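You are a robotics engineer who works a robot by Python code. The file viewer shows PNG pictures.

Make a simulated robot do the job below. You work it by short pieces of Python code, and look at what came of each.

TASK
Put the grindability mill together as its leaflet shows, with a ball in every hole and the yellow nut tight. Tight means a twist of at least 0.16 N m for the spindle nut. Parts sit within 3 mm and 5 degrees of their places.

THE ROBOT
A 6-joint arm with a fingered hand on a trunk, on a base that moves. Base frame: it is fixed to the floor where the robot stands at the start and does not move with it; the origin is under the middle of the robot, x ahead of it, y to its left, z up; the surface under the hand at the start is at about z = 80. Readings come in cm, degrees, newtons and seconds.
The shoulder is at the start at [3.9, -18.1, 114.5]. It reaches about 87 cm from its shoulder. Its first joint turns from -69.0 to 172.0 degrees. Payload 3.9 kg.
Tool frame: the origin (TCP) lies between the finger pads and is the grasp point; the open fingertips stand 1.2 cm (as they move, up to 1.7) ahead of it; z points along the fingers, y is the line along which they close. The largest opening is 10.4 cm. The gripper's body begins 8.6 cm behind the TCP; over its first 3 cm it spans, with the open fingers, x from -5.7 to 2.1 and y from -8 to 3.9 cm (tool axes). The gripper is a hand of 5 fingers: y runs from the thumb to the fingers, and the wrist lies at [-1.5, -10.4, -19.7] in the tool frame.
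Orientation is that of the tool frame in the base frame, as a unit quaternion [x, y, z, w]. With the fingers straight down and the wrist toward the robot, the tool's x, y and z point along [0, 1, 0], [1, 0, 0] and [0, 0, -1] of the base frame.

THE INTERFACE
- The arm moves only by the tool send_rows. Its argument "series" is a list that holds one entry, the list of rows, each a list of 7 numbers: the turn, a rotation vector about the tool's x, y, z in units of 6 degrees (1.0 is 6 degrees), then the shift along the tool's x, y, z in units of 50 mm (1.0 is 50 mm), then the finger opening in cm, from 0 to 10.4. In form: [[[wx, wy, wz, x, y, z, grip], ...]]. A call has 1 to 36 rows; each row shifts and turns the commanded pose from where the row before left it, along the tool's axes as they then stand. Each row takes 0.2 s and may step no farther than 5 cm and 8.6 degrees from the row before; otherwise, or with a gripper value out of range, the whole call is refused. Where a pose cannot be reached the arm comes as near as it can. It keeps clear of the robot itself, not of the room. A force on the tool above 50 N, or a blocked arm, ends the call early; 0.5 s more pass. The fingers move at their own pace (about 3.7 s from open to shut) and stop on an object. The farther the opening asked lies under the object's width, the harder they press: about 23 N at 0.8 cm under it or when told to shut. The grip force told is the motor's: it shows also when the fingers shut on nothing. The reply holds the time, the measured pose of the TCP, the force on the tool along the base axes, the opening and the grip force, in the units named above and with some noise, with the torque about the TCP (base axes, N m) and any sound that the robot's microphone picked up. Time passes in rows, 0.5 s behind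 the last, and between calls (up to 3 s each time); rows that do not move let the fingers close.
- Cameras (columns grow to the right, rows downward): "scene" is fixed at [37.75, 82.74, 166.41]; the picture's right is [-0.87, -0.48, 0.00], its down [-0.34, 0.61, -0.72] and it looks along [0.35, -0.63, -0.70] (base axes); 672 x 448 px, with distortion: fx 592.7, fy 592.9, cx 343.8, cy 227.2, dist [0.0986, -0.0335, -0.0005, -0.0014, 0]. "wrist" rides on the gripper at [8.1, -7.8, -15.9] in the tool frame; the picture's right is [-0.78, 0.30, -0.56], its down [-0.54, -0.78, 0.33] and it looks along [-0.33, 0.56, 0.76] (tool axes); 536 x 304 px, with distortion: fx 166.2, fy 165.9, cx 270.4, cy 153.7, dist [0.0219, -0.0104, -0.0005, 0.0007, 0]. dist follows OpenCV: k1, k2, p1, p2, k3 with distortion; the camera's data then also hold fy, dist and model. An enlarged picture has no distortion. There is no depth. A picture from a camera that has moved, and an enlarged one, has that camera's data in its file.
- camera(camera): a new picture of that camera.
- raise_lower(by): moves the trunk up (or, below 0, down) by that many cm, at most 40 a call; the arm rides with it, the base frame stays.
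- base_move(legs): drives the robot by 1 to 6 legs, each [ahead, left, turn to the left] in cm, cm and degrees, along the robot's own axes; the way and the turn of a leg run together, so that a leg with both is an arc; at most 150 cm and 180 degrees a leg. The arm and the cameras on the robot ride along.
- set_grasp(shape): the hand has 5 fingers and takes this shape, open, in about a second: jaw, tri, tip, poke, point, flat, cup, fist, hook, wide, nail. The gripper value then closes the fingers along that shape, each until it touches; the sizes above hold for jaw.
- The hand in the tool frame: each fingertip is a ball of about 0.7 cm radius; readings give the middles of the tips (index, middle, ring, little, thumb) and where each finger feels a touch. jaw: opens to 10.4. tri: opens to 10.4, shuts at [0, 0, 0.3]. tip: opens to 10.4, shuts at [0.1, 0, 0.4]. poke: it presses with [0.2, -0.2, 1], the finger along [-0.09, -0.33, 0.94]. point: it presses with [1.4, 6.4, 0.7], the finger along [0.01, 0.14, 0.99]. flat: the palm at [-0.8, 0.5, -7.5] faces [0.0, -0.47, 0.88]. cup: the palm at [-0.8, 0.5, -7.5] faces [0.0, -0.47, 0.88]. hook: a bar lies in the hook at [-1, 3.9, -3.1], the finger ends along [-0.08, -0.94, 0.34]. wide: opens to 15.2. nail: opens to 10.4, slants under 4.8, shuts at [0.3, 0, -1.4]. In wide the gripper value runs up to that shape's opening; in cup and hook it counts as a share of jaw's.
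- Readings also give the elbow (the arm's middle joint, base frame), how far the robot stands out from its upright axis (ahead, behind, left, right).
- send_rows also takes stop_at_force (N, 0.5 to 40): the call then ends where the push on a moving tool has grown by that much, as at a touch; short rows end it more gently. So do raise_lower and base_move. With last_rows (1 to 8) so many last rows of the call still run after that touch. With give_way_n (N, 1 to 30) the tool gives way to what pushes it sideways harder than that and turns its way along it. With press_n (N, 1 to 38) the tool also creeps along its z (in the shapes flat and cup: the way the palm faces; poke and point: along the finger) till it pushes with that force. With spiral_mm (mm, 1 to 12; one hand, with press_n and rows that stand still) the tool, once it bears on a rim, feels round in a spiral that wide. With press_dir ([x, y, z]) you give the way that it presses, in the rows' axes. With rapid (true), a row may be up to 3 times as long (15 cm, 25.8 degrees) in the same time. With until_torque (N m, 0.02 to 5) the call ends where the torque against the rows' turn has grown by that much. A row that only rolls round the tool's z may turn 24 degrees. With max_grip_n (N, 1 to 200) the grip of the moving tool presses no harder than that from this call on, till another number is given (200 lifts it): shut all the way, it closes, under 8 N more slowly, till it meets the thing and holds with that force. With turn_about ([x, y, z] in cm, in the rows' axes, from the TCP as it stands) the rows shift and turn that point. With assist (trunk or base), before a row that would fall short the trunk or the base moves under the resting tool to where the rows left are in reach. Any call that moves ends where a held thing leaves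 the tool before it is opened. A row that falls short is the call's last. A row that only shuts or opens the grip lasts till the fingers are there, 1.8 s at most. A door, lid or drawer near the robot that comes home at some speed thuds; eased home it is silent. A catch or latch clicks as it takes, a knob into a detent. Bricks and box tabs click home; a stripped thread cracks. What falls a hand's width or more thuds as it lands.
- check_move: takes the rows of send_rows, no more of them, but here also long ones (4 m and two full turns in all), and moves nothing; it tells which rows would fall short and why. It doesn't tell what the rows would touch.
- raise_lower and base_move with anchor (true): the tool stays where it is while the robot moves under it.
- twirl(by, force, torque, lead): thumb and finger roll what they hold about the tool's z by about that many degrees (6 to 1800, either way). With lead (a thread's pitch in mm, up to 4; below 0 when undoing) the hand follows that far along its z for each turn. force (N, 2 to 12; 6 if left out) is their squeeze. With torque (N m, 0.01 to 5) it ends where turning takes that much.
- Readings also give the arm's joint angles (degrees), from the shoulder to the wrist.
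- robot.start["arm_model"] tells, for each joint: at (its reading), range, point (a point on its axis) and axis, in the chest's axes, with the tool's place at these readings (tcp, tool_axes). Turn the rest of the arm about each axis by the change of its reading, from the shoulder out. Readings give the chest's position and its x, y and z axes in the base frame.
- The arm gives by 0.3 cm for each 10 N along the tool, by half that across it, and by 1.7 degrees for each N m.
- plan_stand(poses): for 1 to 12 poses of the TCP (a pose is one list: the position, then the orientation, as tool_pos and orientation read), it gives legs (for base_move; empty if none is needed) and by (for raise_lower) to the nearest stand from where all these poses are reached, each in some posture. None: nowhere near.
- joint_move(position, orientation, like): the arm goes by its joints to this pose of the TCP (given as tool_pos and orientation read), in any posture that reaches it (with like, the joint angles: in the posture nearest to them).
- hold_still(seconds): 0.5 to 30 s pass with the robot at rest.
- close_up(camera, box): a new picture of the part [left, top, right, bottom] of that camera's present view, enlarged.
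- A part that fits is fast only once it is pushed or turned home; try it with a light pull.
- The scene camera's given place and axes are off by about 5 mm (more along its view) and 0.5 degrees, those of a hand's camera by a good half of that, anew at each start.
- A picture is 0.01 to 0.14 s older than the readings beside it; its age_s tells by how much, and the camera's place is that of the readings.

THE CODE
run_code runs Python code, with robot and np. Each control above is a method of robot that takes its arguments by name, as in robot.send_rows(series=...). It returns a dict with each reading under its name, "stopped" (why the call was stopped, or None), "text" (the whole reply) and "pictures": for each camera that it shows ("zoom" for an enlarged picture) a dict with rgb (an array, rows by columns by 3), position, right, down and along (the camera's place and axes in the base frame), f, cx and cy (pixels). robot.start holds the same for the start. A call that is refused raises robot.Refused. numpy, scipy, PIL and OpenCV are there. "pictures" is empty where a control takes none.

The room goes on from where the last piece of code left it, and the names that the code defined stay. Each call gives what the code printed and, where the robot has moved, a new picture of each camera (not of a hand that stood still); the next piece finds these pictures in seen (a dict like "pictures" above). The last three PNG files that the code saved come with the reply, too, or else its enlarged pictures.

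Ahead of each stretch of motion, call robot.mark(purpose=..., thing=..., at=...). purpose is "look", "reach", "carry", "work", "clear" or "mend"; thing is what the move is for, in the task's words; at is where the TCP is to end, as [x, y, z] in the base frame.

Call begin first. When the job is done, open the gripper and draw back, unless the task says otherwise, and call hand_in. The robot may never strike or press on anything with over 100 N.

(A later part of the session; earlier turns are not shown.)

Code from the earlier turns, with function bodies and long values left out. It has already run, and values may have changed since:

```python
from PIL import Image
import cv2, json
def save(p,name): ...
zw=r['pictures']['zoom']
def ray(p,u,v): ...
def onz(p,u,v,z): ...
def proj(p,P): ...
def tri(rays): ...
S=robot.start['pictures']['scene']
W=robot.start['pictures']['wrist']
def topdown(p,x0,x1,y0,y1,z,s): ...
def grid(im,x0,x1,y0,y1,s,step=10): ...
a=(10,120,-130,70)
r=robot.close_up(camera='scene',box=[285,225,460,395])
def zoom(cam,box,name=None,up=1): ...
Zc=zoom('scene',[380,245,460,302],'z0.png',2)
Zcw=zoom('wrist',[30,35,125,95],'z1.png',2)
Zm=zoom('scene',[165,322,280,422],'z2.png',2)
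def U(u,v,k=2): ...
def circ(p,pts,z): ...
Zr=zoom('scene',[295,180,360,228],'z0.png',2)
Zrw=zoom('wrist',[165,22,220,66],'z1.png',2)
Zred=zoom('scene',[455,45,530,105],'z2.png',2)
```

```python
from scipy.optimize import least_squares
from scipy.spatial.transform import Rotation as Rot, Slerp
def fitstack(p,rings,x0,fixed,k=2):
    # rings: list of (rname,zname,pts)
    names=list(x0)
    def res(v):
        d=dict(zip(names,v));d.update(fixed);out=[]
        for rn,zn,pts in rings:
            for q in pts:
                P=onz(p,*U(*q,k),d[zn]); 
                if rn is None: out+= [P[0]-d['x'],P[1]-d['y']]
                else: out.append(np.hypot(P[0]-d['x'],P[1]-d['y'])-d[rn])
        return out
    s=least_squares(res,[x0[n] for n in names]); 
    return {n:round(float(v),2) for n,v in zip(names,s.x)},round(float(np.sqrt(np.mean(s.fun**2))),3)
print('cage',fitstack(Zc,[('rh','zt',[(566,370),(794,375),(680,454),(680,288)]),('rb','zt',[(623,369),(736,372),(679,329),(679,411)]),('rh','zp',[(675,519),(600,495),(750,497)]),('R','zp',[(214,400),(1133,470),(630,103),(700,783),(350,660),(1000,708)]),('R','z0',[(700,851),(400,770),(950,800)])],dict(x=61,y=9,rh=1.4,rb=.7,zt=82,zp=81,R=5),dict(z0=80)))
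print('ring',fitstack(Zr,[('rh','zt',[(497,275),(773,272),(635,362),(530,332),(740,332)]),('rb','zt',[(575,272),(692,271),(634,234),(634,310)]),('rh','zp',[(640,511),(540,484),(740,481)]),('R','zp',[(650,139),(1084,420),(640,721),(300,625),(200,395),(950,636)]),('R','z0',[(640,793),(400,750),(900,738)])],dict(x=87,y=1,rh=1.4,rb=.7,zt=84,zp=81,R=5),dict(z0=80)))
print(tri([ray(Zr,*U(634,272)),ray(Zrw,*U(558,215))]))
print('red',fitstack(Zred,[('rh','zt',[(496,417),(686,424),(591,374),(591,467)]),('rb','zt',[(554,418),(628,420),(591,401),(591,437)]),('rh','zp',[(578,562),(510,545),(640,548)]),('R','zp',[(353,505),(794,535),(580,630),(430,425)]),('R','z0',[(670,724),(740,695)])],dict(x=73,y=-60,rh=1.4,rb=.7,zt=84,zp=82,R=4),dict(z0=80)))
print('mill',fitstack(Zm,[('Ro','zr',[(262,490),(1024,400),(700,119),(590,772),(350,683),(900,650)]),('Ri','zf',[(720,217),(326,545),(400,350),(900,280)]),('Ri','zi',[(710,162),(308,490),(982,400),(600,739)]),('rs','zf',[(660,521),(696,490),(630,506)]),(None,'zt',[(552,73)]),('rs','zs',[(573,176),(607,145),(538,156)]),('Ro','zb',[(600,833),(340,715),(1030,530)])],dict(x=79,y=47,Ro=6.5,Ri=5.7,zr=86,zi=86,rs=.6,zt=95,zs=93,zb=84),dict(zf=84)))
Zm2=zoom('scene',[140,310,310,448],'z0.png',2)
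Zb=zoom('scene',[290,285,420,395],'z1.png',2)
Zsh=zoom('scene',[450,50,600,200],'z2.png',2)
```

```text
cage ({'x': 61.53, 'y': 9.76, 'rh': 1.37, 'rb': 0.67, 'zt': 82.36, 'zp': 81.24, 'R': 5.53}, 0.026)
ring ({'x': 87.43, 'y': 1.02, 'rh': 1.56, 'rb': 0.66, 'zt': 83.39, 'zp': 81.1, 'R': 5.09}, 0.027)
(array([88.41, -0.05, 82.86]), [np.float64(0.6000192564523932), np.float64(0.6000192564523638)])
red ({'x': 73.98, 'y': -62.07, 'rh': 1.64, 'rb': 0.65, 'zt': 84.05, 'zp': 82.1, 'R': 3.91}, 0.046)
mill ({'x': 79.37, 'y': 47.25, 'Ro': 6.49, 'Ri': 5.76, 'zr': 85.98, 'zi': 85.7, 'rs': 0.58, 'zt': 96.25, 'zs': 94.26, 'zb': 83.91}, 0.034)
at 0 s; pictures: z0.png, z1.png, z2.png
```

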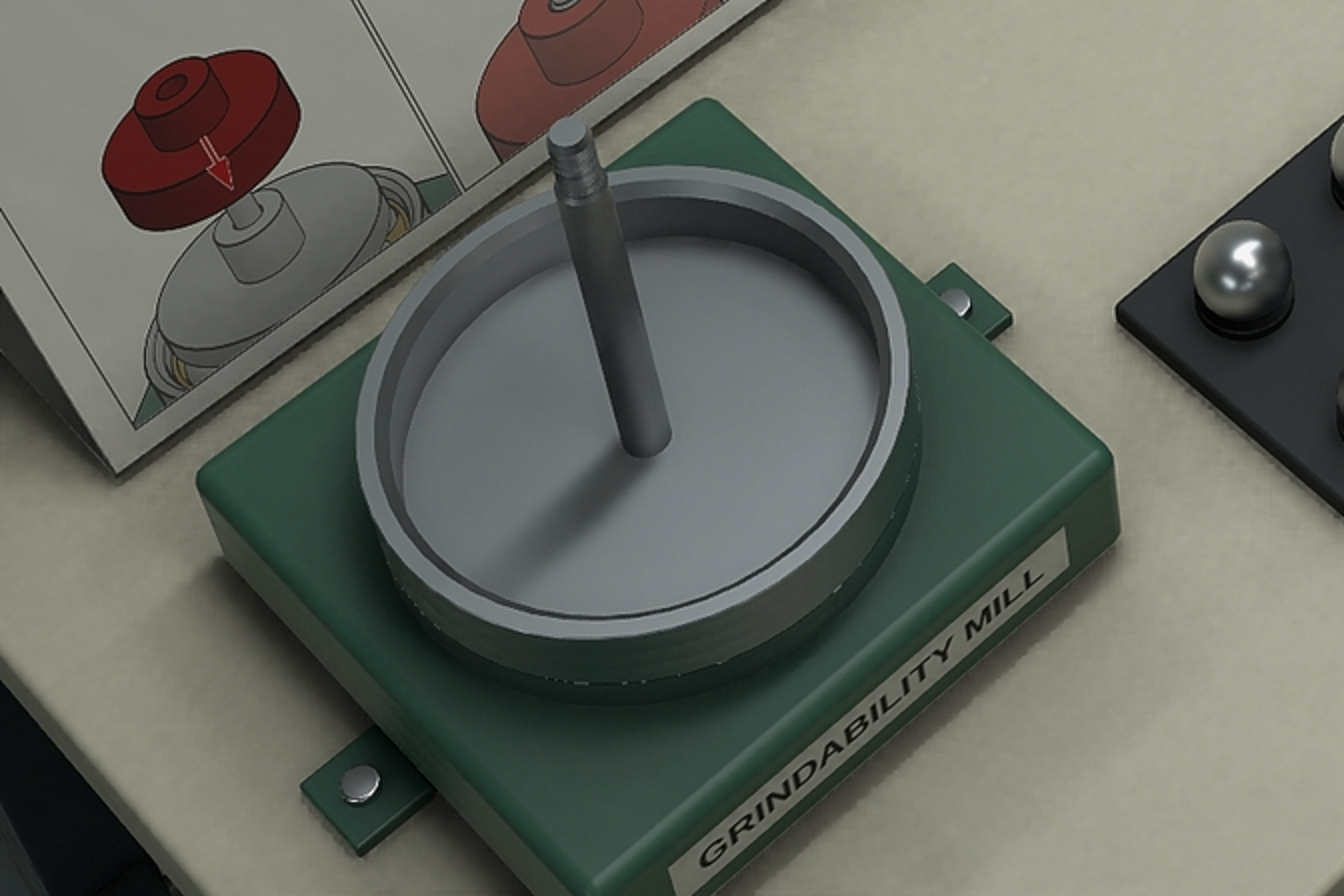

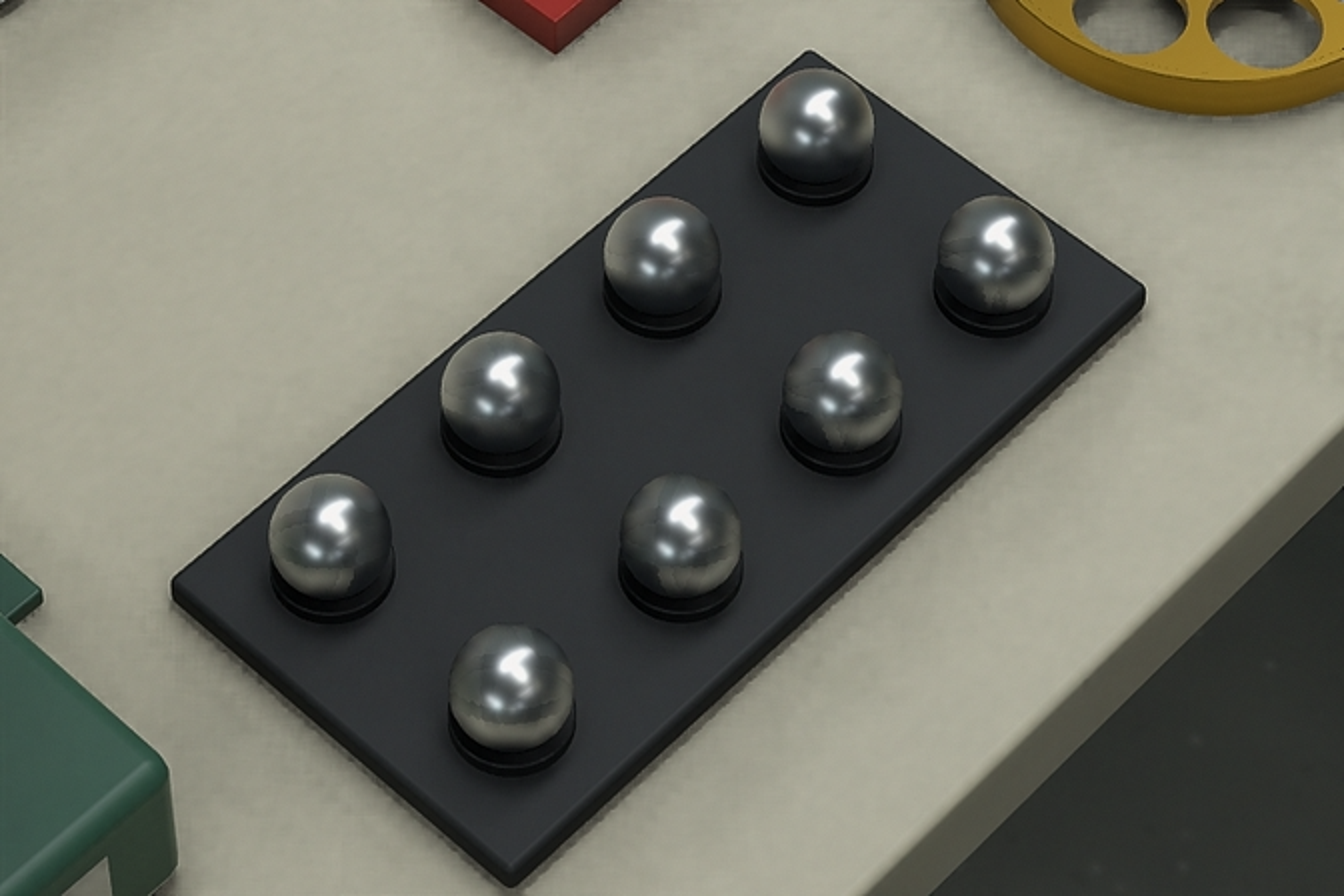

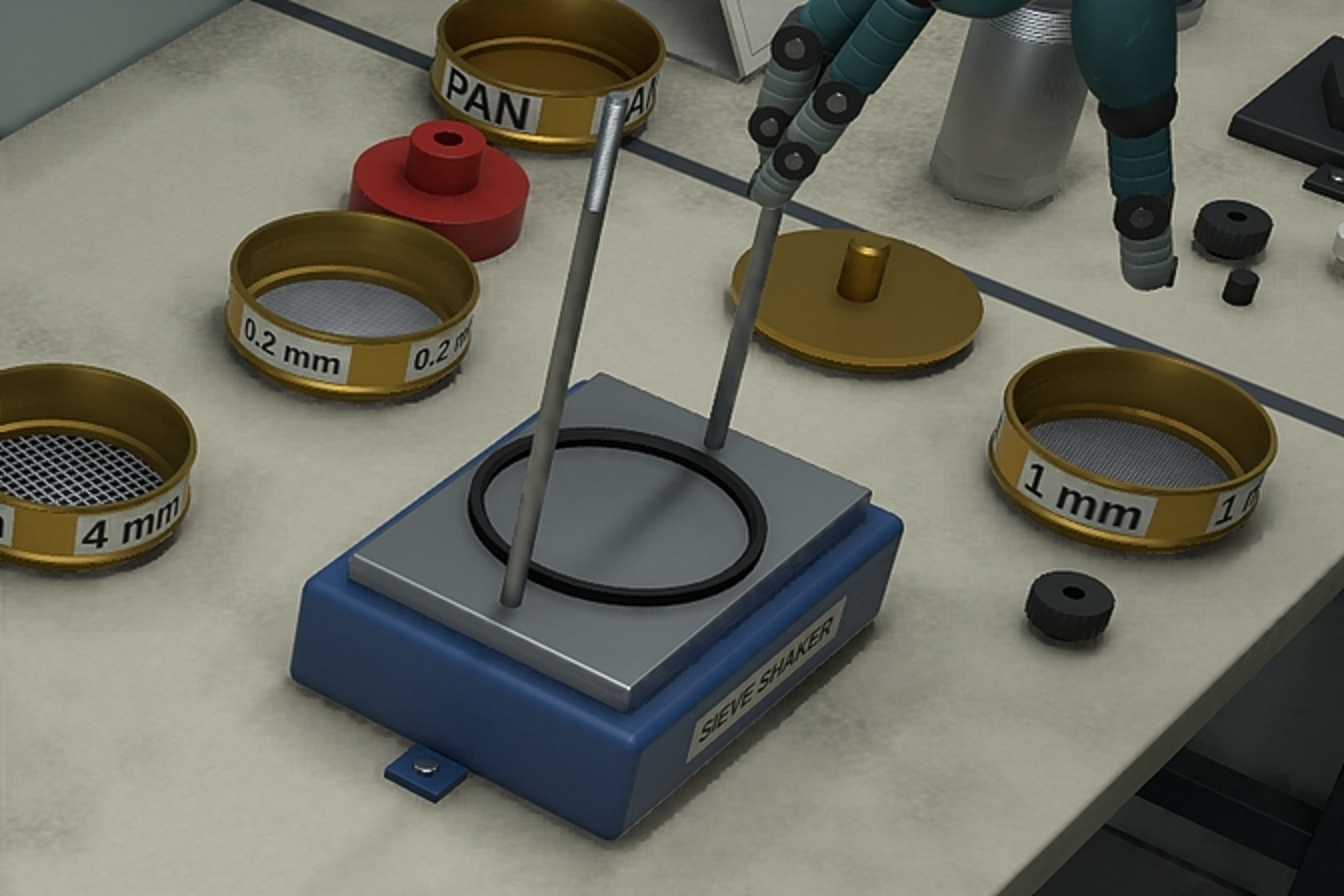

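```python
def height(p,bot,top,z0):
    B=onz(p,*bot,z0); o,d=ray(p,*top); t=((B-o)[:2]@d[:2])/(d[:2]@d[:2]); return B,(o+t*d)
print('mill base',height(Zm2,U(1120,535),U(1112,455),80),height(Zm2,U(224,560),U(197,478),80))
cs=[onz(Zm2,*U(*q),83) for q in [(192,475),(707,92),(1118,452),(595,895)]];print(cs,np.mean(cs,0))
print('shaker',height(Zsh,U(617,838),U(637,735),80))
print('rod1',height(Zsh,U(511,600),U(616,97),86)); print('rod2',onz(Zsh,*U(715,444),86))
print('rod1 tri',tri([ray(Zsh,*U(616,97)),ray(W,298,120)]),tri([ray(Zsh,*U(511,600)),ray(W,243,160)]))
bp=[(511,687),(681,535),(843,391),(996,254),(330,536),(500,392),(662,256),(816,126)]
B=np.array([onz(Zb,*U(*q),82.0) for q in bp]);print(B)
print('ball d',np.linalg.norm(B[1]-Zb['position'])*(741-621)/2/Zb['f'])
print('plate',[onz(Zb,*U(*q),80.6) for q in [(511,872),(1146,288),(808,49),(171,582)]])
# leaflet
L0=onz(S,138,381,80);L1=onz(S,321,252,80);e=(L1-L0)/np.linalg.norm(L1-L0)
for q,L in (((39,223),L0),((261,110),L1)):
    o,d=ray(S,*q);t=((L-o)@e)/(d@e);print('leaf top',L,o+t*d)
print('vessel',height(S,(580,78),(588,47),80))
print('leaf2',onz(Zsh,*U(740,78),80))
print(robot.start['text'])
```

```text
mill base (array([69.39, 42.1 , 80.  ]), array([69.37, 42.09, 83.67])) (array([88.36, 53.4 , 80.  ]), array([88.28, 53.27, 83.65]))
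[array([88.84, 53.03, 83.  ]), array([84.81, 37.74, 83.  ]), array([69.54, 41.62, 83.  ]), array([73.71, 56.78, 83.  ])] [79.23 47.29 83.  ]
shaker (array([ 53.37, -23.75,  80.  ]), array([ 53.61, -23.71,  84.82]))
rod1 (array([ 59.87, -27.66,  86.  ]), array([ 60.07, -27.62, 106.64]))
rod2 [ 56.14 -41.3   86.  ]
rod1 tri (array([ 60.47, -28.69, 106.52]), [np.float64(0.4576396393750315), np.float64(0.4576396393750479)]) (array([ 60.69, -29.16,  85.35]), [np.float64(0.6628502235570823), np.float64(0.6628502235570773)])
[[64.97 36.42 82.  ]
 [63.7  31.61 82.  ]
 [62.41 26.8  82.  ]
 [61.14 22.   82.  ]
 [69.98 35.11 82.  ]
 [68.7  30.31 82.  ]
 [67.41 25.53 82.  ]
 [66.13 20.75 82.  ]]
ball d 2.51083488201244
plate [array([63.36, 39.3 , 80.6 ]), array([58.27, 20.24, 80.6 ]), array([67.77, 17.81, 80.6 ]), array([72.8 , 36.87, 80.6 ])]
leaf top [92.77 52.54 80.  ] [107.84  48.18 104.98]
leaf top [81.43 13.28 80.  ] [ 95.62   9.18 106.37]
vessel (array([ 52.46, -78.39,  80.  ]), array([ 52.95, -78.34,  88.97]))
leaf2 [ 65.33 -81.5   80.  ]
clock: 0.0
tool_pos: [48.78, -27.7, 106.51]
orientation: [0.708, 0.707, -0.001, -0.002]
wrist_force: [0.6, -0.3, -0.9]
ft_torque: [0.01, -0.02, -0.04]
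finger_gap: 10.37
grasp_force: 0.1
shape: jaw
fingertips: [[0.57, 5.79, 0.3], [-1.15, 5.92, 0.43], [-2.83, 5.9, -0.02], [-4.26, 5.66, -1.89], [-0.03, -5.9, 0.24]]
joint angles: [-3.0, 146.9, 0.0, 130.3, 86.0, -22.3, 68.9]
elbow: [11.44, -36.3, 141.53]
trunk travel left (down, up): [-25.3, 20.4]
robot x, y, heading: [0.37, -0.14, 0.1]
stands out: [56.5, 28.4, 28.4, 44.1]
chest position: [0.0, -0.44, 114.84]
chest axes: [[0.9938, 0.0003, -0.1109], [0.0, 1.0, 0.0029], [0.1109, -0.0029, 0.9938]]
at 0 s; pictures: none, as the robot has not moved
```

```python
AM=robot.start['arm_model']
q0=np.array(AM['at']);RNG=np.array(AM['range']);PT=np.array(AM['point']);AX=np.array(AM['axis'])
TCP0=np.array(AM['tcp']);RT0=np.array(AM['tool_axes']).T
def rod(a,th):
    K=np.array([[0,-a[2],a[1]],[a[2],0,-a[0]],[-a[1],a[0],0]]);return np.eye(3)+np.sin(th)*K+(1-np.cos(th))*K@K
JI=[0,1,3,4,5,6]
def fk(q):
    R=np.eye(3);t=np.zeros(3);ps=[];axs=[]
    for i in JI:
        ps.append(R@PT[i]+t);axs.append(R@AX[i])
        Ri=rod(AX[i]/np.linalg.norm(AX[i]),np.radians(q[i]-q0[i]))
        t=t+R@(PT[i]-Ri@PT[i]);R=R@Ri
    return R@TCP0+t,R@RT0,np.array(ps),np.array(axs)
def ik(P,R,q,chest,n=60):
    cp,cR=chest;P=cR.T@(np.array(P)-cp);R=cR.T@R;q=np.array(q,float)
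    for _ in range(n):
        p,r,ps,axs=fk(q);e=np.r_[P-p,20*Rot.from_matrix(R@r.T).as_rotvec()]
        if np.linalg.norm(e)<0.02:break
        J=np.r_[np.cross(axs,p-ps).T,20*axs.T]
        dq=np.degrees(np.linalg.solve(J.T@J+1.0*np.eye(6),J.T@e));m=np.abs(dq).max()
        if m>15:dq*=15/m
        q[JI]+=dq;q=np.clip(q,RNG[:,0],RNG[:,1])
    return q,np.linalg.norm(e)
def Rz(a): return Rot.from_euler('z',a,degrees=True).as_matrix()
RD=np.array([[0,1,0],[1,0,0],[0,0,-1.]])
def ori(yaw,ty=0,tx=0):
    # ty>0: tool +x side up
    return Rz(yaw)@RD@Rot.from_euler('y',ty,degrees=True).as_matrix()@Rot.from_euler('x',tx,degrees=True).as_matrix()
print(ori(0,20)[2])
st=robot.start
CP0=np.array(st['chest position']);CR0=np.array(st['chest axes']).T
def chest_at(x,y,h,dz=0): return (np.array([x,y,dz])+Rz(h)@(CP0-[.37,-.14,0]),Rz(h)@CR0)
p,r,ps,_=fk(q0);print(CP0+CR0@p,CP0+(CR0@ps.T).T)
nT=np.array([np.cos(np.radians(-13.8)),np.sin(np.radians(-13.8))]);tT=np.array([-nT[1],nT[0]])
for dz in (0,10,18):
  for t in (55,65,80):
    xy=12*nT+t*tT;ch=chest_at(*xy,-13.8,dz);out=[]
    for ty in (0,20):
      lim=[]
      for sg in (-1,1):
        q=q0.copy();last=None
        for a in range(0,181,10):
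            R=ori(-13.8+sg*a,ty);P=np.array([79.2,47.4,87.4])-3.9*ori(-13.8+sg*a)[:,0]
            q,e=ik(P,R,q,ch)
            if e>0.1:break
            last=(sg*a,np.round(q).astype(int).tolist())
        lim.append(last)
      print(dz,t,ty,lim)
def pose(P,R): return [float(x) for x in P]+Rot.from_matrix(R).as_quat().tolist()
print(robot.plan_stand(poses=[pose([62,9.5,82.5],ori(-14,20)),pose([79.2,47.4,100],ori(-14,20)),pose([79.2,47.4,86],ori(-14,20))])['text'])
print(robot.plan_stand(poses=[pose([62,9.5,82.5],ori(-14,20)),pose([79.2,47.4,100],ori(-14,20)),pose([88,0.5,82.5],ori(-30,0))])['text'])
print([onz(S,*q,z) for q in [(556,447),(580,426),(615,420)] for z in (20,30)])
print([onz(W,*q,z) for q in [(0,238),(60,235),(100,255),(120,290)] for z in (20,30)])
```

```text
[ 0.34  0.   -0.94]
[ 48.7  -27.61 106.74] [[  3.84 -11.27 114.51]
 [  3.84 -18.24 114.51]
 [ 11.28 -36.32 141.37]
 [ 19.95 -34.14 136.56]
 [ 38.26 -29.08 126.48]
 [ 41.57 -29.08 122.08]]
0 55 0 [None, None]
0 55 20 [None, None]
0 65 0 [None, None]
0 65 20 [None, None]
0 80 0 [None, None]
0 80 20 [None, None]
10 55 0 [None, None]
10 55 20 [None, None]
10 65 0 [None, None]
10 65 20 [None, None]
10 80 0 [None, None]
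10 80 20 [None, None]
18 55 0 [None, None]
18 55 20 [None, None]
18 65 0 [None, None]
18 65 20 [None, None]
18 80 0 [None, None]
18 80 20 [None, None]
legs: [[22.5, 22.5, 0.0], [0.0, 0.0, 30.0]]
by: 10.0
legs: [[22.5, 22.5, 0.0], [0.0, 0.0, 30.0]]
by: 10.0
[array([25.24, -5.5 , 20.  ]), array([26.09,  0.53, 30.  ]), array([ 21.32, -14.2 ,  20.  ]), array([22.44, -7.58, 30.  ]), array([ 13.93, -20.4 ,  20.  ]), array([ 15.55, -13.35,  30.  ])]
[array([21.43, 18.29, 20.  ]), array([23.34, 14.58, 30.  ]), array([28.35,  4.58, 20.  ]), array([29.59,  2.21, 30.  ]), array([ 26.36, -10.83,  20.  ]), array([ 27.79, -11.7 ,  30.  ]), array([ 17.86, -24.52,  20.  ]), array([ 20.12, -24.05,  30.  ])]
at 0 s; pictures: scene, wrist
```

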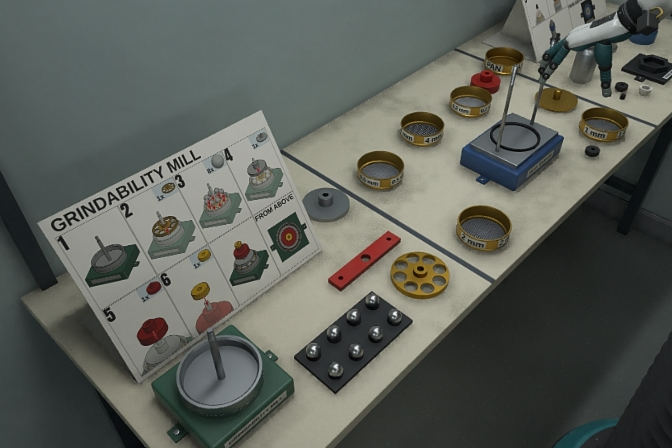

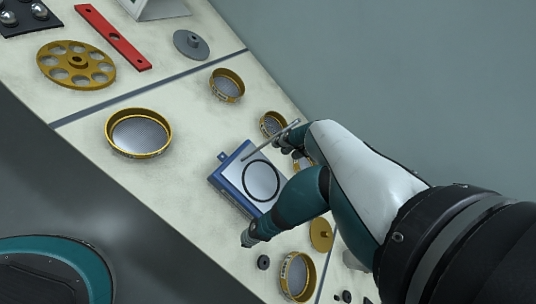

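```python
rng=np.random.default_rng(0)
def allik(P,R,ch,N=30):
    sols=[]
    for _ in range(N):
        q,e=ik(P,R,rng.uniform(RNG[:,0],RNG[:,1]),ch)
        if e<0.1 and not any(np.abs(q-s).max()<3 for s in sols): sols.append(q)
    return sols
for dz in (0,15):
  for t in (55,70,85,100):
    xy=12*nT+t*tT;ch=chest_at(*xy,-13.8,dz)
    for s in allik([79.2,47.4,87.4],ori(-13.8),ch):
        print(dz,t,np.round(s),ch[0]+ch[1]@fk(s)[2][2])
ch=chest_at(22.9,22.4,30,10)
for P,R in (([62,9.5,82.5],ori(-14,20)),([79.2,47.4,100],ori(-14,20)),([79.2,47.4,86],ori(-14,20)),([88,0.5,82.5],ori(-30,0))):
    for s in allik(P,R,ch): print(P,np.round(s),ch[0]+ch[1]@fk(s)[2][2])
```

```text
0 85 [  33.   -6.    0.  112.   -6. -102.   -2.] [48.93 60.58 86.56]
0 100 [ 30.  29.   0. 109.  28. -93.   9.] [44.62 57.08 89.01]
0 100 [-38. 130.   0. 109.  26. -15. 105.] [ 44.93  47.08 127.5 ]
15 85 [ 20.  -5.   0.  99.  -5. -76.  -1.] [42.02 61.51 98.18]
15 100 [ 19.  22.   0.  95.  21. -71.   2.] [ 41.16  61.59 100.24]
[62, 9.5, 82.5] [-42.  29.   0. 136. -13. -55.  83.] [ 25.92 -15.28 103.1 ]
[79.2, 47.4, 100] [  39.  -14.    0.  103.  153.   95. -138.] [48.38 25.32 99.23]
[79.2, 47.4, 86] [  29.  -11.    0.   92.  155.   75. -131.] [44.76 21.71 95.67]
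[88, 0.5, 82.5] [-62. 126.   0.  98.  31. -38. 150.] [ 64.88  -5.26 128.93]
[88, 0.5, 82.5] [ 11.  35.   0.  92.   2. -79.  63.] [49.01 -5.28 97.73]
[88, 0.5, 82.5] [  12.   54.    0.   87. -158.   74. -119.] [ 52.45 -12.28 105.34]
[88, 0.5, 82.5] [ -63.  140.    0.   80. -116.   26.  -52.] [ 67.02   2.22 130.55]
at 0 s; pictures: none, as the robot has not moved
```

```python
robot.mark(purpose='reach',thing='ball cage',at=[62,9.5,82.4])
st=robot.set_grasp(shape='tip');print(st['text'])
Zh=zoom('scene',[525,0,672,105],'z0.png',2)
Zhw=zoom('wrist',[220,100,440,270],'z1.png',2)
```

```text
clock: 0.9
tool_pos: [48.77, -27.65, 106.54]
orientation: [0.708, 0.707, -0.001, -0.002]
wrist_force: [0.1, -0.1, -0.2]
ft_torque: [0.01, 0.0, -0.01]
finger_gap: 10.34
grasp_force: 0.0
shape: tip
fingertips: [[0.04, 5.76, 0.27], [-0.85, -0.33, -4.21], [-2.46, -0.67, -5.04], [-3.63, -0.91, -5.52], [-0.03, -5.9, 0.24]]
joint angles: [-3.0, 147.1, 0.0, 130.2, 86.4, -22.1, 68.8]
elbow: [11.36, -36.04, 141.4]
trunk travel left (down, up): [-25.3, 20.4]
robot x, y, heading: [0.37, -0.14, 0.1]
stands out: [55.6, 28.4, 28.4, 43.9]
chest position: [0.0, -0.44, 114.84]
chest axes: [[0.9938, 0.0003, -0.1108], [0.0, 1.0, 0.0029], [0.1108, -0.0029, 0.9938]]
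at 1 s; pictures: scene, wrist, z0.png, z1.png
```

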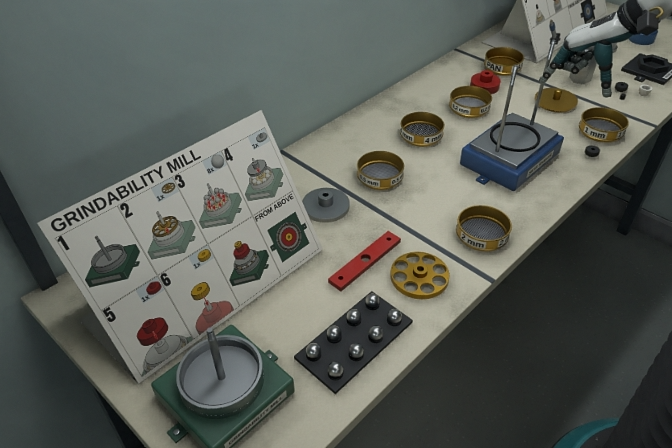

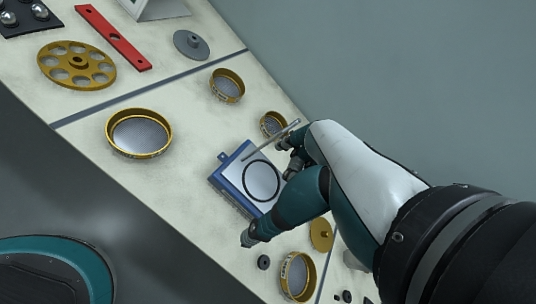

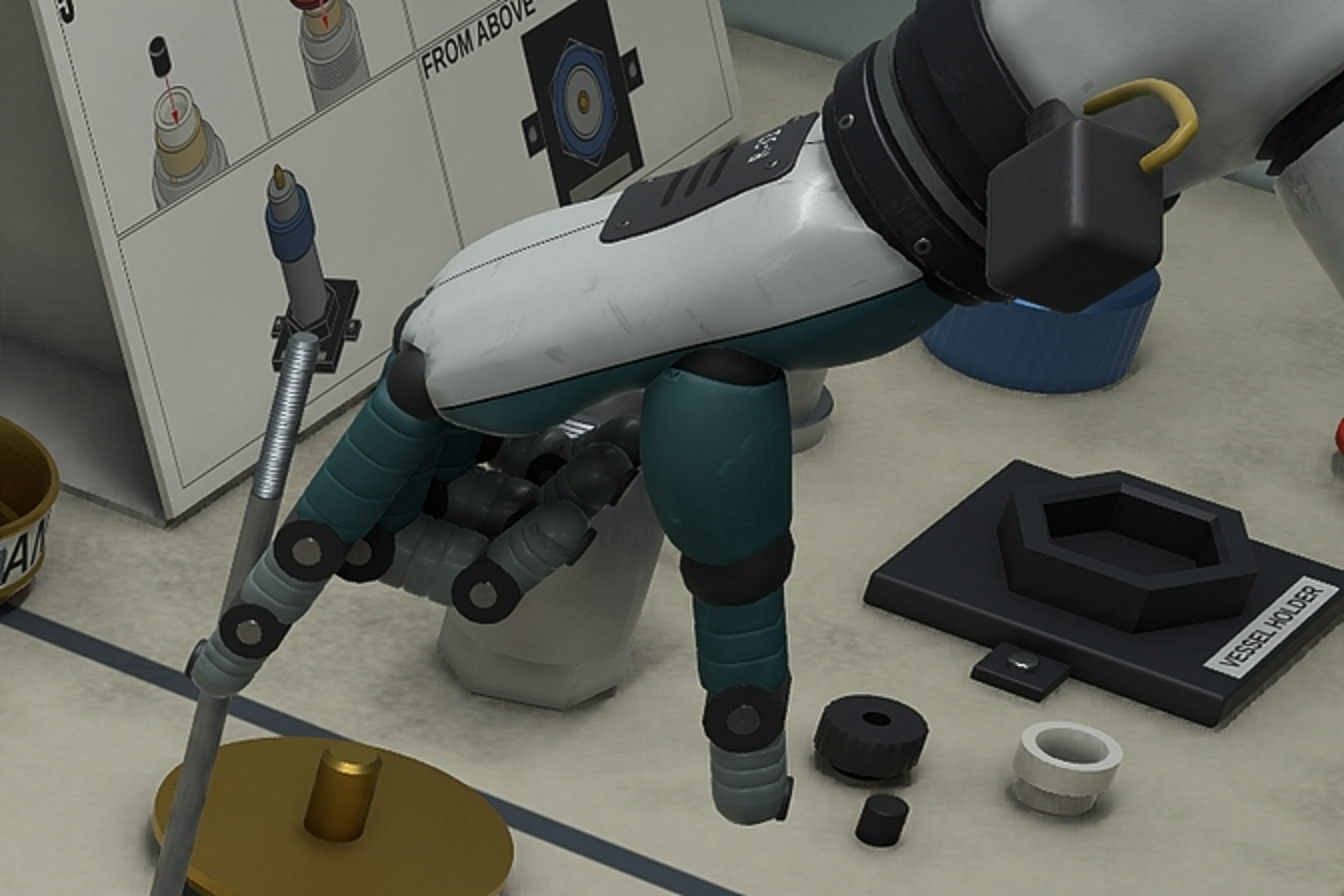

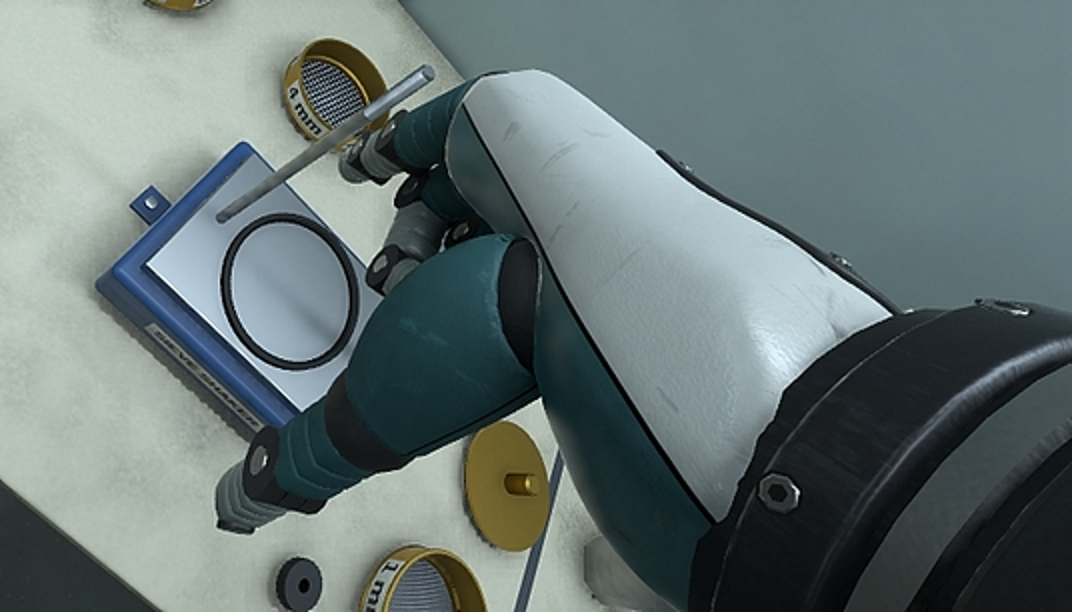

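```python
def PR(s): return np.array(s['tool_pos'],float),Rot.from_quat(s['orientation']).as_matrix()
P_,R_=PR(st)
ft=np.array(st['fingertips'])
pp=(proj(Zh,P_+ft@R_.T)+.5)*2-.5;print(pp)
pw=(proj(Zhw,P_+ft@R_.T)+.5)*2-.5;print(pw)
off=np.mean([pp[0]-[222,668],pp[4]-[748,792]],0);print(off)
for n,a,b in [('iDIP',(249,631),(372,140)),('iPIP',(307,551),(397,123)),('mDIP',(484,594),(381,263)),('mPIP',(360,553),(412,187)),('tIP',(741,720),(259,457)),('tMCP',(738,565),(355,420)),('tCMC',(720,400),(500,310)),('palm edge front',(440,409),(464,104)),('palm edge back',(925,277),(714,522))]:
    X,e=tri([ray(Zh,*U(*(np.array(a)+off))),ray(Zhw,*U(*b))]);print(n,R_.T@(X-P_),np.round(e,2))
```

```text
[[220.9  622.31]
 [553.36 489.43]
 [596.58 427.03]
 [625.93 387.  ]
 [745.52 749.58]]
[[354.57 171.44]
 [419.04 301.74]
 [482.61 336.31]
 [526.41 362.56]
 [239.36 503.94]]
[ -1.79 -44.06]
iDIP [ 0.91  5.44 -1.51] [0.34 0.34]
iPIP [ 1.44  4.5  -3.88] [0.24 0.24]
mDIP [-0.11  0.75 -2.92] [0.11 0.11]
mPIP [-0.25  3.57 -3.16] [0.14 0.14]
tIP [ 1.03 -5.22 -2.02] [0.14 0.14]
tMCP [ 0.86 -4.29 -5.31] [0. 0.]
tCMC [ 1.31 -2.87 -9.1 ] [0.16 0.16]
palm edge front [ 2.03  2.4  -7.85] [0.08 0.08]
palm edge back [  1.91  -6.03 -12.71] [0.07 0.07]
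at 1 s; pictures: none, as the robot has not moved
```

```python
def hand_pts(g):
    h=g/2+.7;f=(h-2)/3.8
    def L(a,b): return np.array(a)*(1-f)+np.array(b)*f
    chains=[[(0,h,.35,.7),L((.2,3.0,-1.2,.8),(.2,5.4,-1.5,.8)),L((.6,4.1,-3.5,.9),(.6,4.6,-3.8,.9)),(.9,2.8,-7.7,1.2)],
    [(0,-h,.3,.75),L((.1,-3.1,-1.7,.95),(.1,-5.2,-2,.95)),L((.4,-3.5,-5,1.3),(.4,-4.3,-5.3,1.3)),(.6,-3.2,-9.3,1.7)],
    [(-.85,-.33,-4.2,.7),(-.85,.9,-2.7,.8),(-1.05,3.6,-3.1,.9),(-1,2.8,-7.7,1.1)],
    [(-2.46,-.67,-5.04,.7),(-2.5,.6,-3.4,.8),(-2.8,3.2,-3.5,.9),(-2.8,2.6,-7.7,1.1)],
    [(-3.63,-.91,-5.52,.7),(-3.8,.3,-4.1,.8),(-4.3,2.5,-4.3,.9),(-4.6,2.2,-8,1.1)]]
    out=[]
    for c in chains:
        c=np.array(c,float)
        for a,b in zip(c[:-1],c[1:]):
            for s in np.linspace(0,1,6): out.append(a+(b-a)*s)
    for x in np.linspace(-4.4,1.0,6):
        for s in np.linspace(0,1,9): out.append([x,1.6-8*s,-8.3-4.6*s,1.45])
    out+= [[-1.5,-7.5,-15.5,4.5],[-1.5,-10.4,-19.7,5],[8.1,-8.8,-17.3,3]]
    return np.array(out)
PC=np.array([.05,0,.33])
def clr_spindle(R,rel,top,g):
    H=hand_pts(g);Q=(H[:,:3]-PC)@R.T
    d=np.hypot(np.hypot(Q[:,0]-rel[0],Q[:,1]-rel[1]),np.maximum(0,Q[:,2]-top))-H[:,3]-.58
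    return d.min()
print('cage',[(ty,round(clr_spindle(ori(0,ty),(0,0),10.2,2.7),2)) for ty in (15,20,25,30)])
print('ring',[(ty,round(clr_spindle(ori(0,ty),(0,0),7.5,3.1),2)) for ty in (0,10,15,20,25,30)])
print('   ',list(range(-40,41,10)))
for b in range(0,360,15):
    # b: direction of the hole from the spindle, for hand yaw 0
    rel=-3.9*np.array([np.cos(np.radians(b)),np.sin(np.radians(b))])
    print(b,np.array([clr_spindle(ori(0,ty),rel,9.8,3.4) for ty in range(-40,41,10)]))
hc=[(562,204),(808,229),(978,372),(973,558),(785,675),(528,648),(361,496),(379,313)]
Hc=np.array([onz(Zc,*U(*q),81.22) for q in hc])[:,:2];c=Hc.mean(0);print(c,np.linalg.norm(Hc-c,axis=1),np.degrees(np.arctan2(*(Hc-c).T[::-1]))%45)
print(circ(Zc,[(673,670),(898,685),(780,591),(790,760)],81.22))
print('mill yaw',np.degrees(np.arctan2(*(cs[1]-cs[2])[1::-1])))
Zl=zoom('scene',[140,195,205,265],'z0.png',2)
```

```text
cage [(15, np.float64(-0.45)), (20, np.float64(0.3)), (25, np.float64(0.72)), (30, np.float64(0.72))]
ring [(0, np.float64(-0.41)), (10, np.float64(-0.08)), (15, np.float64(0.25)), (20, np.float64(0.71)), (25, np.float64(0.9)), (30, np.float64(0.92))]
    [-40, -30, -20, -10, 0, 10, 20, 30, 40]
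0 [-0.2  -0.34 -0.58 -0.82 -1.41 -1.21 -0.65 -0.39 -0.21]
15 [ 0.36  0.32  0.21 -0.04 -0.62 -1.71 -1.41 -1.13 -1.  ]
30 [ 0.83  0.83  0.65 -0.12 -0.5  -1.44 -1.96 -1.6  -1.56]
45 [ 1.43  1.42  0.87 -0.24 -0.76 -1.13 -1.84 -1.26 -1.03]
60 [ 2.06  1.79  0.9  -0.51 -1.25 -1.33 -1.41 -0.91 -0.37]
75 [ 2.51  1.57  0.73 -0.65 -1.3  -1.55 -1.63 -1.35 -0.58]
90 [ 2.42  1.41  0.44 -0.76 -1.37 -1.63 -1.44 -1.6  -0.83]
105 [ 2.13  1.08  0.09 -0.97 -1.46 -1.61 -1.39 -1.62 -0.82]
120 [ 1.59  0.52 -0.5  -1.42 -1.68 -1.52 -1.57 -1.66 -0.84]
135 [ 0.94 -0.15 -1.12 -1.01 -1.54 -1.35 -1.09 -1.37 -1.17]
150 [ 0.34 -0.47 -0.87 -1.22 -0.68 -1.46 -1.34 -1.27 -0.89]
165 [-0.07 -0.75 -0.83 -0.93 -1.29 -0.9  -1.42 -1.31 -1.05]
180 [-0.73 -0.69 -1.15 -0.96 -1.04 -1.32 -0.79 -0.46 -0.28]
195 [-1.09 -1.18 -1.22 -1.32 -1.23 -0.31  0.11  0.31  0.4 ]
210 [-1.46 -1.29 -1.07 -1.53 -0.54  0.66  0.9   0.93  0.92]
225 [-1.41 -1.4  -1.18 -1.25  0.12  1.49  1.54  1.53  1.53]
240 [-1.49 -1.66 -1.45 -1.02  0.42  1.93  2.17  2.16  2.15]
255 [-1.46 -1.57 -1.54 -0.73  0.82  2.34  2.77  2.77  2.76]
270 [-1.58 -1.63 -1.51 -0.7   0.95  2.57  3.3   3.3   3.3 ]
285 [-1.45 -1.5  -1.51 -0.9   0.85  2.54  2.74  2.74  2.74]
300 [-1.09 -1.37 -1.48 -1.15  0.52  2.13  2.13  2.14  2.13]
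315 [-1.02 -1.02 -1.41 -1.58 -0.03  1.5   1.51  1.51  1.51]
330 [-1.48 -1.55 -1.64 -2.07 -0.87  0.66  0.9   0.9   0.9 ]
345 [-0.96 -1.08 -1.21 -1.56 -1.55 -0.27  0.18  0.34  0.4 ]
[61.53  9.77] [3.94 3.93 3.97 3.97 3.93 3.94 3.97 3.95] [43.84 43.3  43.66 43.99 43.65 43.22 43.55 43.88]
(array([58.81, 12.62]), np.float64(1.3156078186166276))
mill yaw -14.28817244343748
at 1 s; pictures: z0.png
```

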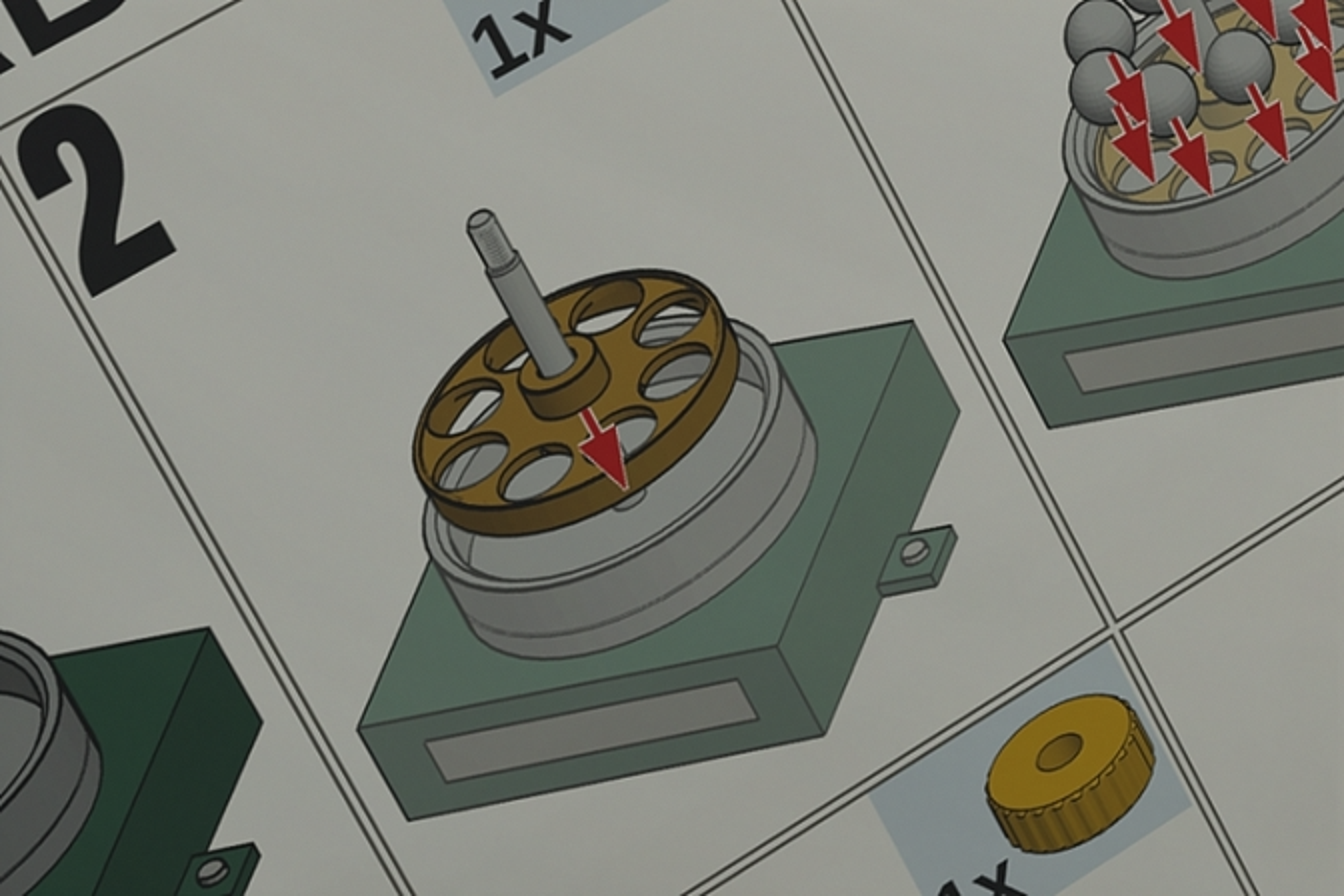

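```python
import time,itertools
M=np.array([79.7,47.0])
def hole(b,z,M_=None): 
    M_=M if M_ is None else M_
    return np.r_[M_+4.0*np.array([np.cos(np.radians(b)),np.sin(np.radians(b))]),z]
TP=[([62,9.5,82.3],ori(-35,25)),(np.r_[M,101],ori(-3,25)),(np.r_[M,86],ori(-3,25)),
(hole(165.7,87),ori(-59,15)),(hole(165.7,98),ori(-59,15)),([61.5,22,82.3],ori(-20,15)),(hole(345.7,87),ori(31,15)),([65,36,82.3],ori(31,-30)),(hole(120.7,87),ori(31,-30)),(hole(120.7,99),ori(31,-30)),(hole(75.7,87),ori(0,-30)),(hole(30.7,87),ori(-20,-30)),(hole(30.7,99),ori(-20,-30))]
def evalstand(n,t,h,dz,TP,qs=None,verbose=False):
    ch=chest_at(*(n*nT+t*tT),h,dz);q=q0.copy() if qs is None else qs.copy();m=99;ms=99
    for P,R in TP:
        q,e=ik(P,R,q,ch,30)
        if verbose: print(np.round(P),np.round(q),round(e,2),ch[0]+ch[1]@fk(q)[2][2])
        if e>0.1:
            if not verbose: return None
        m=min(m,np.minimum(q-RNG[:,0],RNG[:,1]-q)[JI].min());ms=min(ms,-q[5])
    return m,ms
t0=time.time();res=[]
for n,t,h,dz in itertools.product((8,14),(45,55,65,75,85),(20,35,50,65),(-8,0,8)):
    r=evalstand(n,t,h,dz,TP)
    if r: res.append((round(r[0]),round(r[1]),n,t,h,dz))
print(time.time()-t0)
for r in sorted(res,key=lambda r:-min(r[0],r[1]))[:25]: print(r)
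```

```text
0.8756577968597412
at 1 s; pictures: none, as the robot has not moved
```

```python
evalstand(14,65,35,0,TP,verbose=True);print()
evalstand(14,75,20,10,TP,verbose=True);print()
qd=np.array([10,35,0,92,2,-79,63.])
evalstand(14,60,20,15,TP,qs=qd,verbose=True)
p,r,ps,axs=fk(q0);print(ps,[np.linalg.norm(ps[2]-ps[1]),np.linalg.norm(ps[4]-ps[2])])
for e in (2,30,60,90):
    q=q0.copy();q[3]=e;ps=fk(q)[2];print(e,np.linalg.norm(ps[4]-ps[1]),ps[4])
```

```text
[62. 10. 82.] [ -66.   59.    0.  143.  -23. -103.  132.] 26.07 [ 46.17  14.93 106.52]
[ 80.  47. 101.] [  21.   54.    0.  144.   39. -115.   85.] 10.29 [64.08 29.36 96.6 ]
[80. 47. 86.] [-18.  55.   0. 144.  24. -82.  86.] 11.5 [53.52 21.78 95.94]
[76. 48. 87.] [   5.   13.    0.  140.  -31. -115.   79.] 4.91 [48.56 42.39 82.2 ]
[76. 48. 98.] [  36.   11.    0.  141.  -53. -115.   43.] 15.5 [61.35 52.61 87.87]
[62. 22. 82.] [-66.  65.   0. 144. -50. -98. 153.] 22.32 [ 49.61  15.31 107.49]
[84. 46. 87.] [ -4.  76.   0. 127.  66. -62.  40.] 10.8 [ 61.9   21.49 105.99]
[65. 36. 82.] [-61.  53.   0. 144. -42. -77.  60.] 8.55 [ 43.29  15.4  104.17]
[78. 50. 87.] [   1.   15.    0.  144.  -16. -102.   -8.] 0.0 [47.05 40.02 82.37]
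[78. 50. 99.] [  31.   15.    0.  144.  -16. -115.  -23.] 8.57 [60.3  49.12 86.66]
[81. 51. 87.] [  17.    4.    0.  123.  -41. -109.    2.] 0.01 [51.15 50.24 82.65]
[83. 49. 87.] [  24.   10.    0.  111.  -42. -115.   18.] 1.19 [56.19 49.64 84.44]
[83. 49. 99.] [  43.   11.    0.  112.  -50. -115.   -1.] 7.3 [63.7  54.1  90.11]

[62. 10. 82.] [-61.  71.   0. 134.  -1. -86. 116.] 28.39 [ 43.58  21.29 117.58]
[ 80.  47. 101.] [  2.  61.   0. 139.  40. -89.  72.] 10.94 [ 52.45  27.2  108.08]
[80. 47. 86.] [-41.  76.   0. 117.   2. -22. 106.] 2.27 [ 48.11  22.19 116.71]
[76. 48. 87.] [ -8.  11.   0. 130. -24. -96.  82.] 0.01 [38.16 45.7  92.38]
[76. 48. 98.] [   6.   16.    0.  142.  -22. -115.   72.] 2.74 [46.91 46.13 92.71]
[62. 22. 82.] [-66.  89.   0. 115. -58. -66. 172.] 28.98 [ 52.65  22.73 121.51]
[84. 46. 87.] [-15.  73.   0.  88. -73.  38. 152.] 0.01 [ 51.14  23.64 114.63]
[65. 36. 82.] [ -62.  116.    0.  138. -164.   57.  172.] 34.16 [ 64.71  30.6  126.95]
[78. 50. 87.] [ -11.   59.    0.  131. -164.   72.  172.] 9.28 [ 48.72  26.25 107.46]
[78. 50. 99.] [   4.   80.    0.  139. -142.   81.  172.] 12.72 [ 54.69  24.05 118.42]
[81. 51. 87.] [   2.   36.    0.  129. -164.   95.  172.] 14.3 [48.75 35.71 97.68]
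[83. 49. 87.] [  10.   32.    0.  123. -164.  105.  172.] 20.19 [51.33 38.65 96.77]
[83. 49. 99.] [  24.   34.    0.  132. -164.  115.  172.] 18.88 [57.82 40.14 99.3 ]

[62. 10. 82.] [-66.  87.   0.  99. -60. -53. 172.] 20.7 [ 48.03   7.83 126.16]
[ 80.  47. 101.] [-39. 116.   0. 129.  -2. -34. 151.] 0.0 [ 59.34  15.6  137.74]
[80. 47. 86.] [-66. 140.   0. 106. -33. -42. 172.] 11.22 [ 68.21  27.79 134.39]
[76. 48. 87.] [-66. 147.   0. 129.  34. -53. 172.] 17.38 [ 69.19  31.52 135.24]
[76. 48. 98.] [-46. 147.   0. 141.  40. -51. 172.] 12.79 [ 65.88  30.32 144.1 ]
[62. 22. 82.] [-66.  81.   0. 112. -53. -44. 172.] 7.32 [ 45.01   7.07 125.18]
[84. 46. 87.] [-64. 147.   0.  84. -93. -23. 172.] 24.29 [ 69.06  31.47 135.86]
[65. 36. 82.] [-66. 131.   0. 133. -22. -90. 120.] 21.09 [ 66.1   22.86 133.22]
[78. 50. 87.] [-66. 147.   0. 123.  13. -66. 143.] 15.59 [ 69.22  31.53 135.1 ]
[78. 50. 99.] [-48. 147.   0. 136.  18. -57. 135.] 11.11 [ 66.34  30.48 143.28]
[81. 51. 87.] [-66. 147.   0. 119.  56. -47. 163.] 28.7 [ 69.22  31.53 135.1 ]
[83. 49. 87.] [-66. 147.   0. 111.  86. -38. 152.] 30.68 [ 69.22  31.53 135.1 ]
[83. 49. 99.] [-52. 147.   0. 118. 114. -27. 128.] 31.42 [ 67.15  30.78 141.62]
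[[  3.85 -10.83   0.13]
 [  3.85 -17.8    0.15]
 [  8.26 -35.8   27.72]
 [ 17.41 -33.64  23.9 ]
 [ 36.73 -28.6   15.89]
 [ 40.5  -28.62  11.89]] [np.float64(33.21976821111189), np.float64(31.659592543177176)]
2 63.896827307552414 [  1.52 -52.09  54.01]
30 64.7184043438983 [ 16.82 -52.22  53.4 ]
60 61.33819178164059 [ 30.91 -48.01  46.17]
90 53.781237975757136 [ 38.93 -40.44  34.05]
at 1 s; pictures: none, as the robot has not moved
```

```python
def evalstand(n,t,h,dz,TP,qs,verbose=False):
    ch=chest_at(*(n*nT+t*tT),h,dz);q=np.array(qs,float);m=99;ms=99;ez=999
    for P,R in TP:
        q,e=ik(P,R,q,ch,30);el=ch[0]+ch[1]@fk(q)[2][2]
        if verbose: print(np.round(P),np.round(q),round(e,2),el)
        if e>0.1 and not verbose: return None
        m=min(m,np.minimum(q-RNG[:,0],RNG[:,1]-q)[JI].min(),q[3]-30);ms=min(ms,-q[5]);ez=min(ez,el[2])
    return m,ms,ez
t0=time.time();res=[]
qd=[0,30,0,95,0,-75,40.]
while time.time()-t0<45:
    a=[rng.uniform(-12,15),rng.uniform(35,105),rng.uniform(-45,45),rng.uniform(-15,20)]
    for k,qs in enumerate((q0,qd)):
        r=evalstand(*a,TP,qs)
        if r: res.append(np.round([*r,*a,k]))
print(len(res))
for r in sorted(res,key=lambda r:-min(r[0],r[1]))[:25]: print(r)
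print([r for r in res if r[2]>110][:10])
```

```text
38
[14. 17. 96. -1. 78.  5. 12.  0.]
[14. 17. 96. -1. 78.  5. 12.  1.]
[13. 24. 99. -0. 73.  7. 15.  0.]
[13. 24. 99. -0. 73.  7. 15.  1.]
[11. 21. 99.  6. 81.  0. 17.  0.]
[11. 21. 99.  6. 81.  0. 17.  1.]
[ 6. 22. 98.  3. 68.  3. 16.  0.]
[ 6. 22. 98.  3. 68.  3. 16.  1.]
[ 5. 11. 96.  7. 75.  0. 13.  0.]
[ 5. 11. 96.  7. 75.  0. 13.  1.]
[  5.  30. 102.   3.  72.   1.  19.   0.]
[  5.  30. 102.   3.  72.   1.  19.   1.]
[  4.  15. 100.  15.  84.  -6.  18.   0.]
[  4.  15. 100.  15.  84.  -6.  18.   1.]
[ 4. 40. 93.  3. 77. -6.  9.  0.]
[ 4. 40. 93.  3. 77. -6.  9.  1.]
[  3.  30. 102.   7.  74.  -3.  19.   0.]
[  3.  30. 102.   7.  74.  -3.  19.   1.]
[  2.  58.  84.   1.  86. -10.  -6.   0.]
[  2.  58.  84.   1.  86. -10.  -6.   1.]
[  1.  31.  98.  14.  86. -12.  16.   0.]
[  1.  31.  98.  14.  86. -12.  16.   1.]
[  0.  26. 101.   0.  71.   5.  18.   0.]
[  0.  26. 101.   0.  71.   5.  18.   1.]
[ 0. 36. 82.  1. 74. -6. -2.  0.]
[]
at 1 s; pictures: none, as the robot has not moved
```

```python
evalstand(0,76,5,14,TP,qd,verbose=True)
robot.mark(purpose='reach',thing='ball cage',at=[62,9.5,82.3])
st=robot.raise_lower(by=14);print(st['text'])
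W1=robot.camera(camera='wrist')['pictures']['wrist'];st1=st
def zoomat(cam,P,half,name=None,up=2,pic=None):
    p=pic or (S if cam=='scene' else robot.camera(camera='wrist')['pictures']['wrist'])
    P=np.array(P,float);c=proj(p,P)[0]
    d=(P-p['position'])@p['along'];h=half*p['f']/d;H_,W_=p['rgb'].shape[:2];w=h*W_/H_
    l=np.clip(c[0]-w,0,W_-2*w);t=np.clip(c[1]-h,0,H_-2*h)
    return zoom(cam,[l,t,l+2*w,t+2*h],name,up)
Zy1=zoomat('wrist',[53,-90,81],10,'z0.png')
Zy2=zoomat('scene',[53,-90,84],14,'z1.png')
Zcw1=zoomat('wrist',[62,9.5,81],8,'z2.png')
```

```text
[62. 10. 82.] [ -1.  63.   0.  58.  97. -31.  -0.] 0.01 [ 26.84  26.7  113.44]
[ 80.  47. 101.] [ 34.  30.   0.  97.  44. -82.  23.] 0.01 [ 40.59  41.05 104.55]
[80. 47. 86.] [ 27.  23.   0.  81.  41. -63.  10.] 0.0 [ 38.    44.16 101.28]
[76. 48. 87.] [ 22.   1.   0.  90. -26. -77.  68.] 0.01 [35.25 56.53 97.57]
[76. 48. 98.] [ 30.   1.   0. 101. -26. -94.  60.] 0.0 [39.42 56.82 99.55]
[62. 22. 82.] [-22.  66.   0.  91.  55. -23.  39.] 0.01 [ 22.07  25.56 115.43]
[84. 46. 87.] [ 54.  22.   0.  45.  49. -75. -40.] 0.0 [ 48.8   46.13 109.88]
[65. 36. 82.] [ -9.  33.   0. 108.  15. -46. -20.] 0.0 [ 20.43  37.61 101.03]
[78. 50. 87.] [ 21.   2.   0.  94.  -4. -63. -36.] 0.0 [34.42 55.97 97.26]
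[78. 50. 99.] [ 29.   2.   0. 107.  -3. -84. -37.] 0.0 [38.96 56.12 99.29]
[81. 51. 87.] [ 32.  -6.   0.  72. -37. -64.   2.] 0.01 [ 39.9   60.87 100.22]
[83. 49. 87.] [ 45.  -5.   0.  50. -47. -69.  27.] 0.01 [ 45.61  60.73 104.47]
[83. 49. 99.] [ 49.  -6.   0.  65. -44. -83.  13.] 0.0 [ 47.42  61.45 106.45]
clock: 3.1
tool_pos: [47.37, -28.0, 123.9]
orientation: [0.706, 0.708, 0.024, 0.024]
wrist_force: [-0.7, -0.4, 1.0]
ft_torque: [-0.03, 0.02, 0.02]
finger_gap: 10.4
grasp_force: 0.0
shape: tip
fingertips: [[0.02, 5.79, 0.16], [-0.89, -0.29, -4.71], [-2.46, -0.73, -5.48], [-3.6, -0.9, -6.02], [-0.01, -5.97, 0.2]]
joint angles: [-6.4, 147.3, 0.0, 129.2, 84.6, -21.3, 70.0]
elbow: [7.58, -35.97, 156.6]
trunk travel left (down, up): [-39.3, 6.4]
robot x, y, heading: [0.37, -0.14, 0.1]
stands out: [54.2, 28.4, 28.4, 43.9]
chest position: [-2.76, -0.36, 129.11]
chest axes: [[0.9999, 0.0001, -0.0122], [0.0, 1.0, 0.0032], [0.0122, -0.0032, 0.9999]]
the hand was carried 1.5 cm aside
at 3 s; pictures: scene, wrist, z0.png, z1.png, z2.png
```

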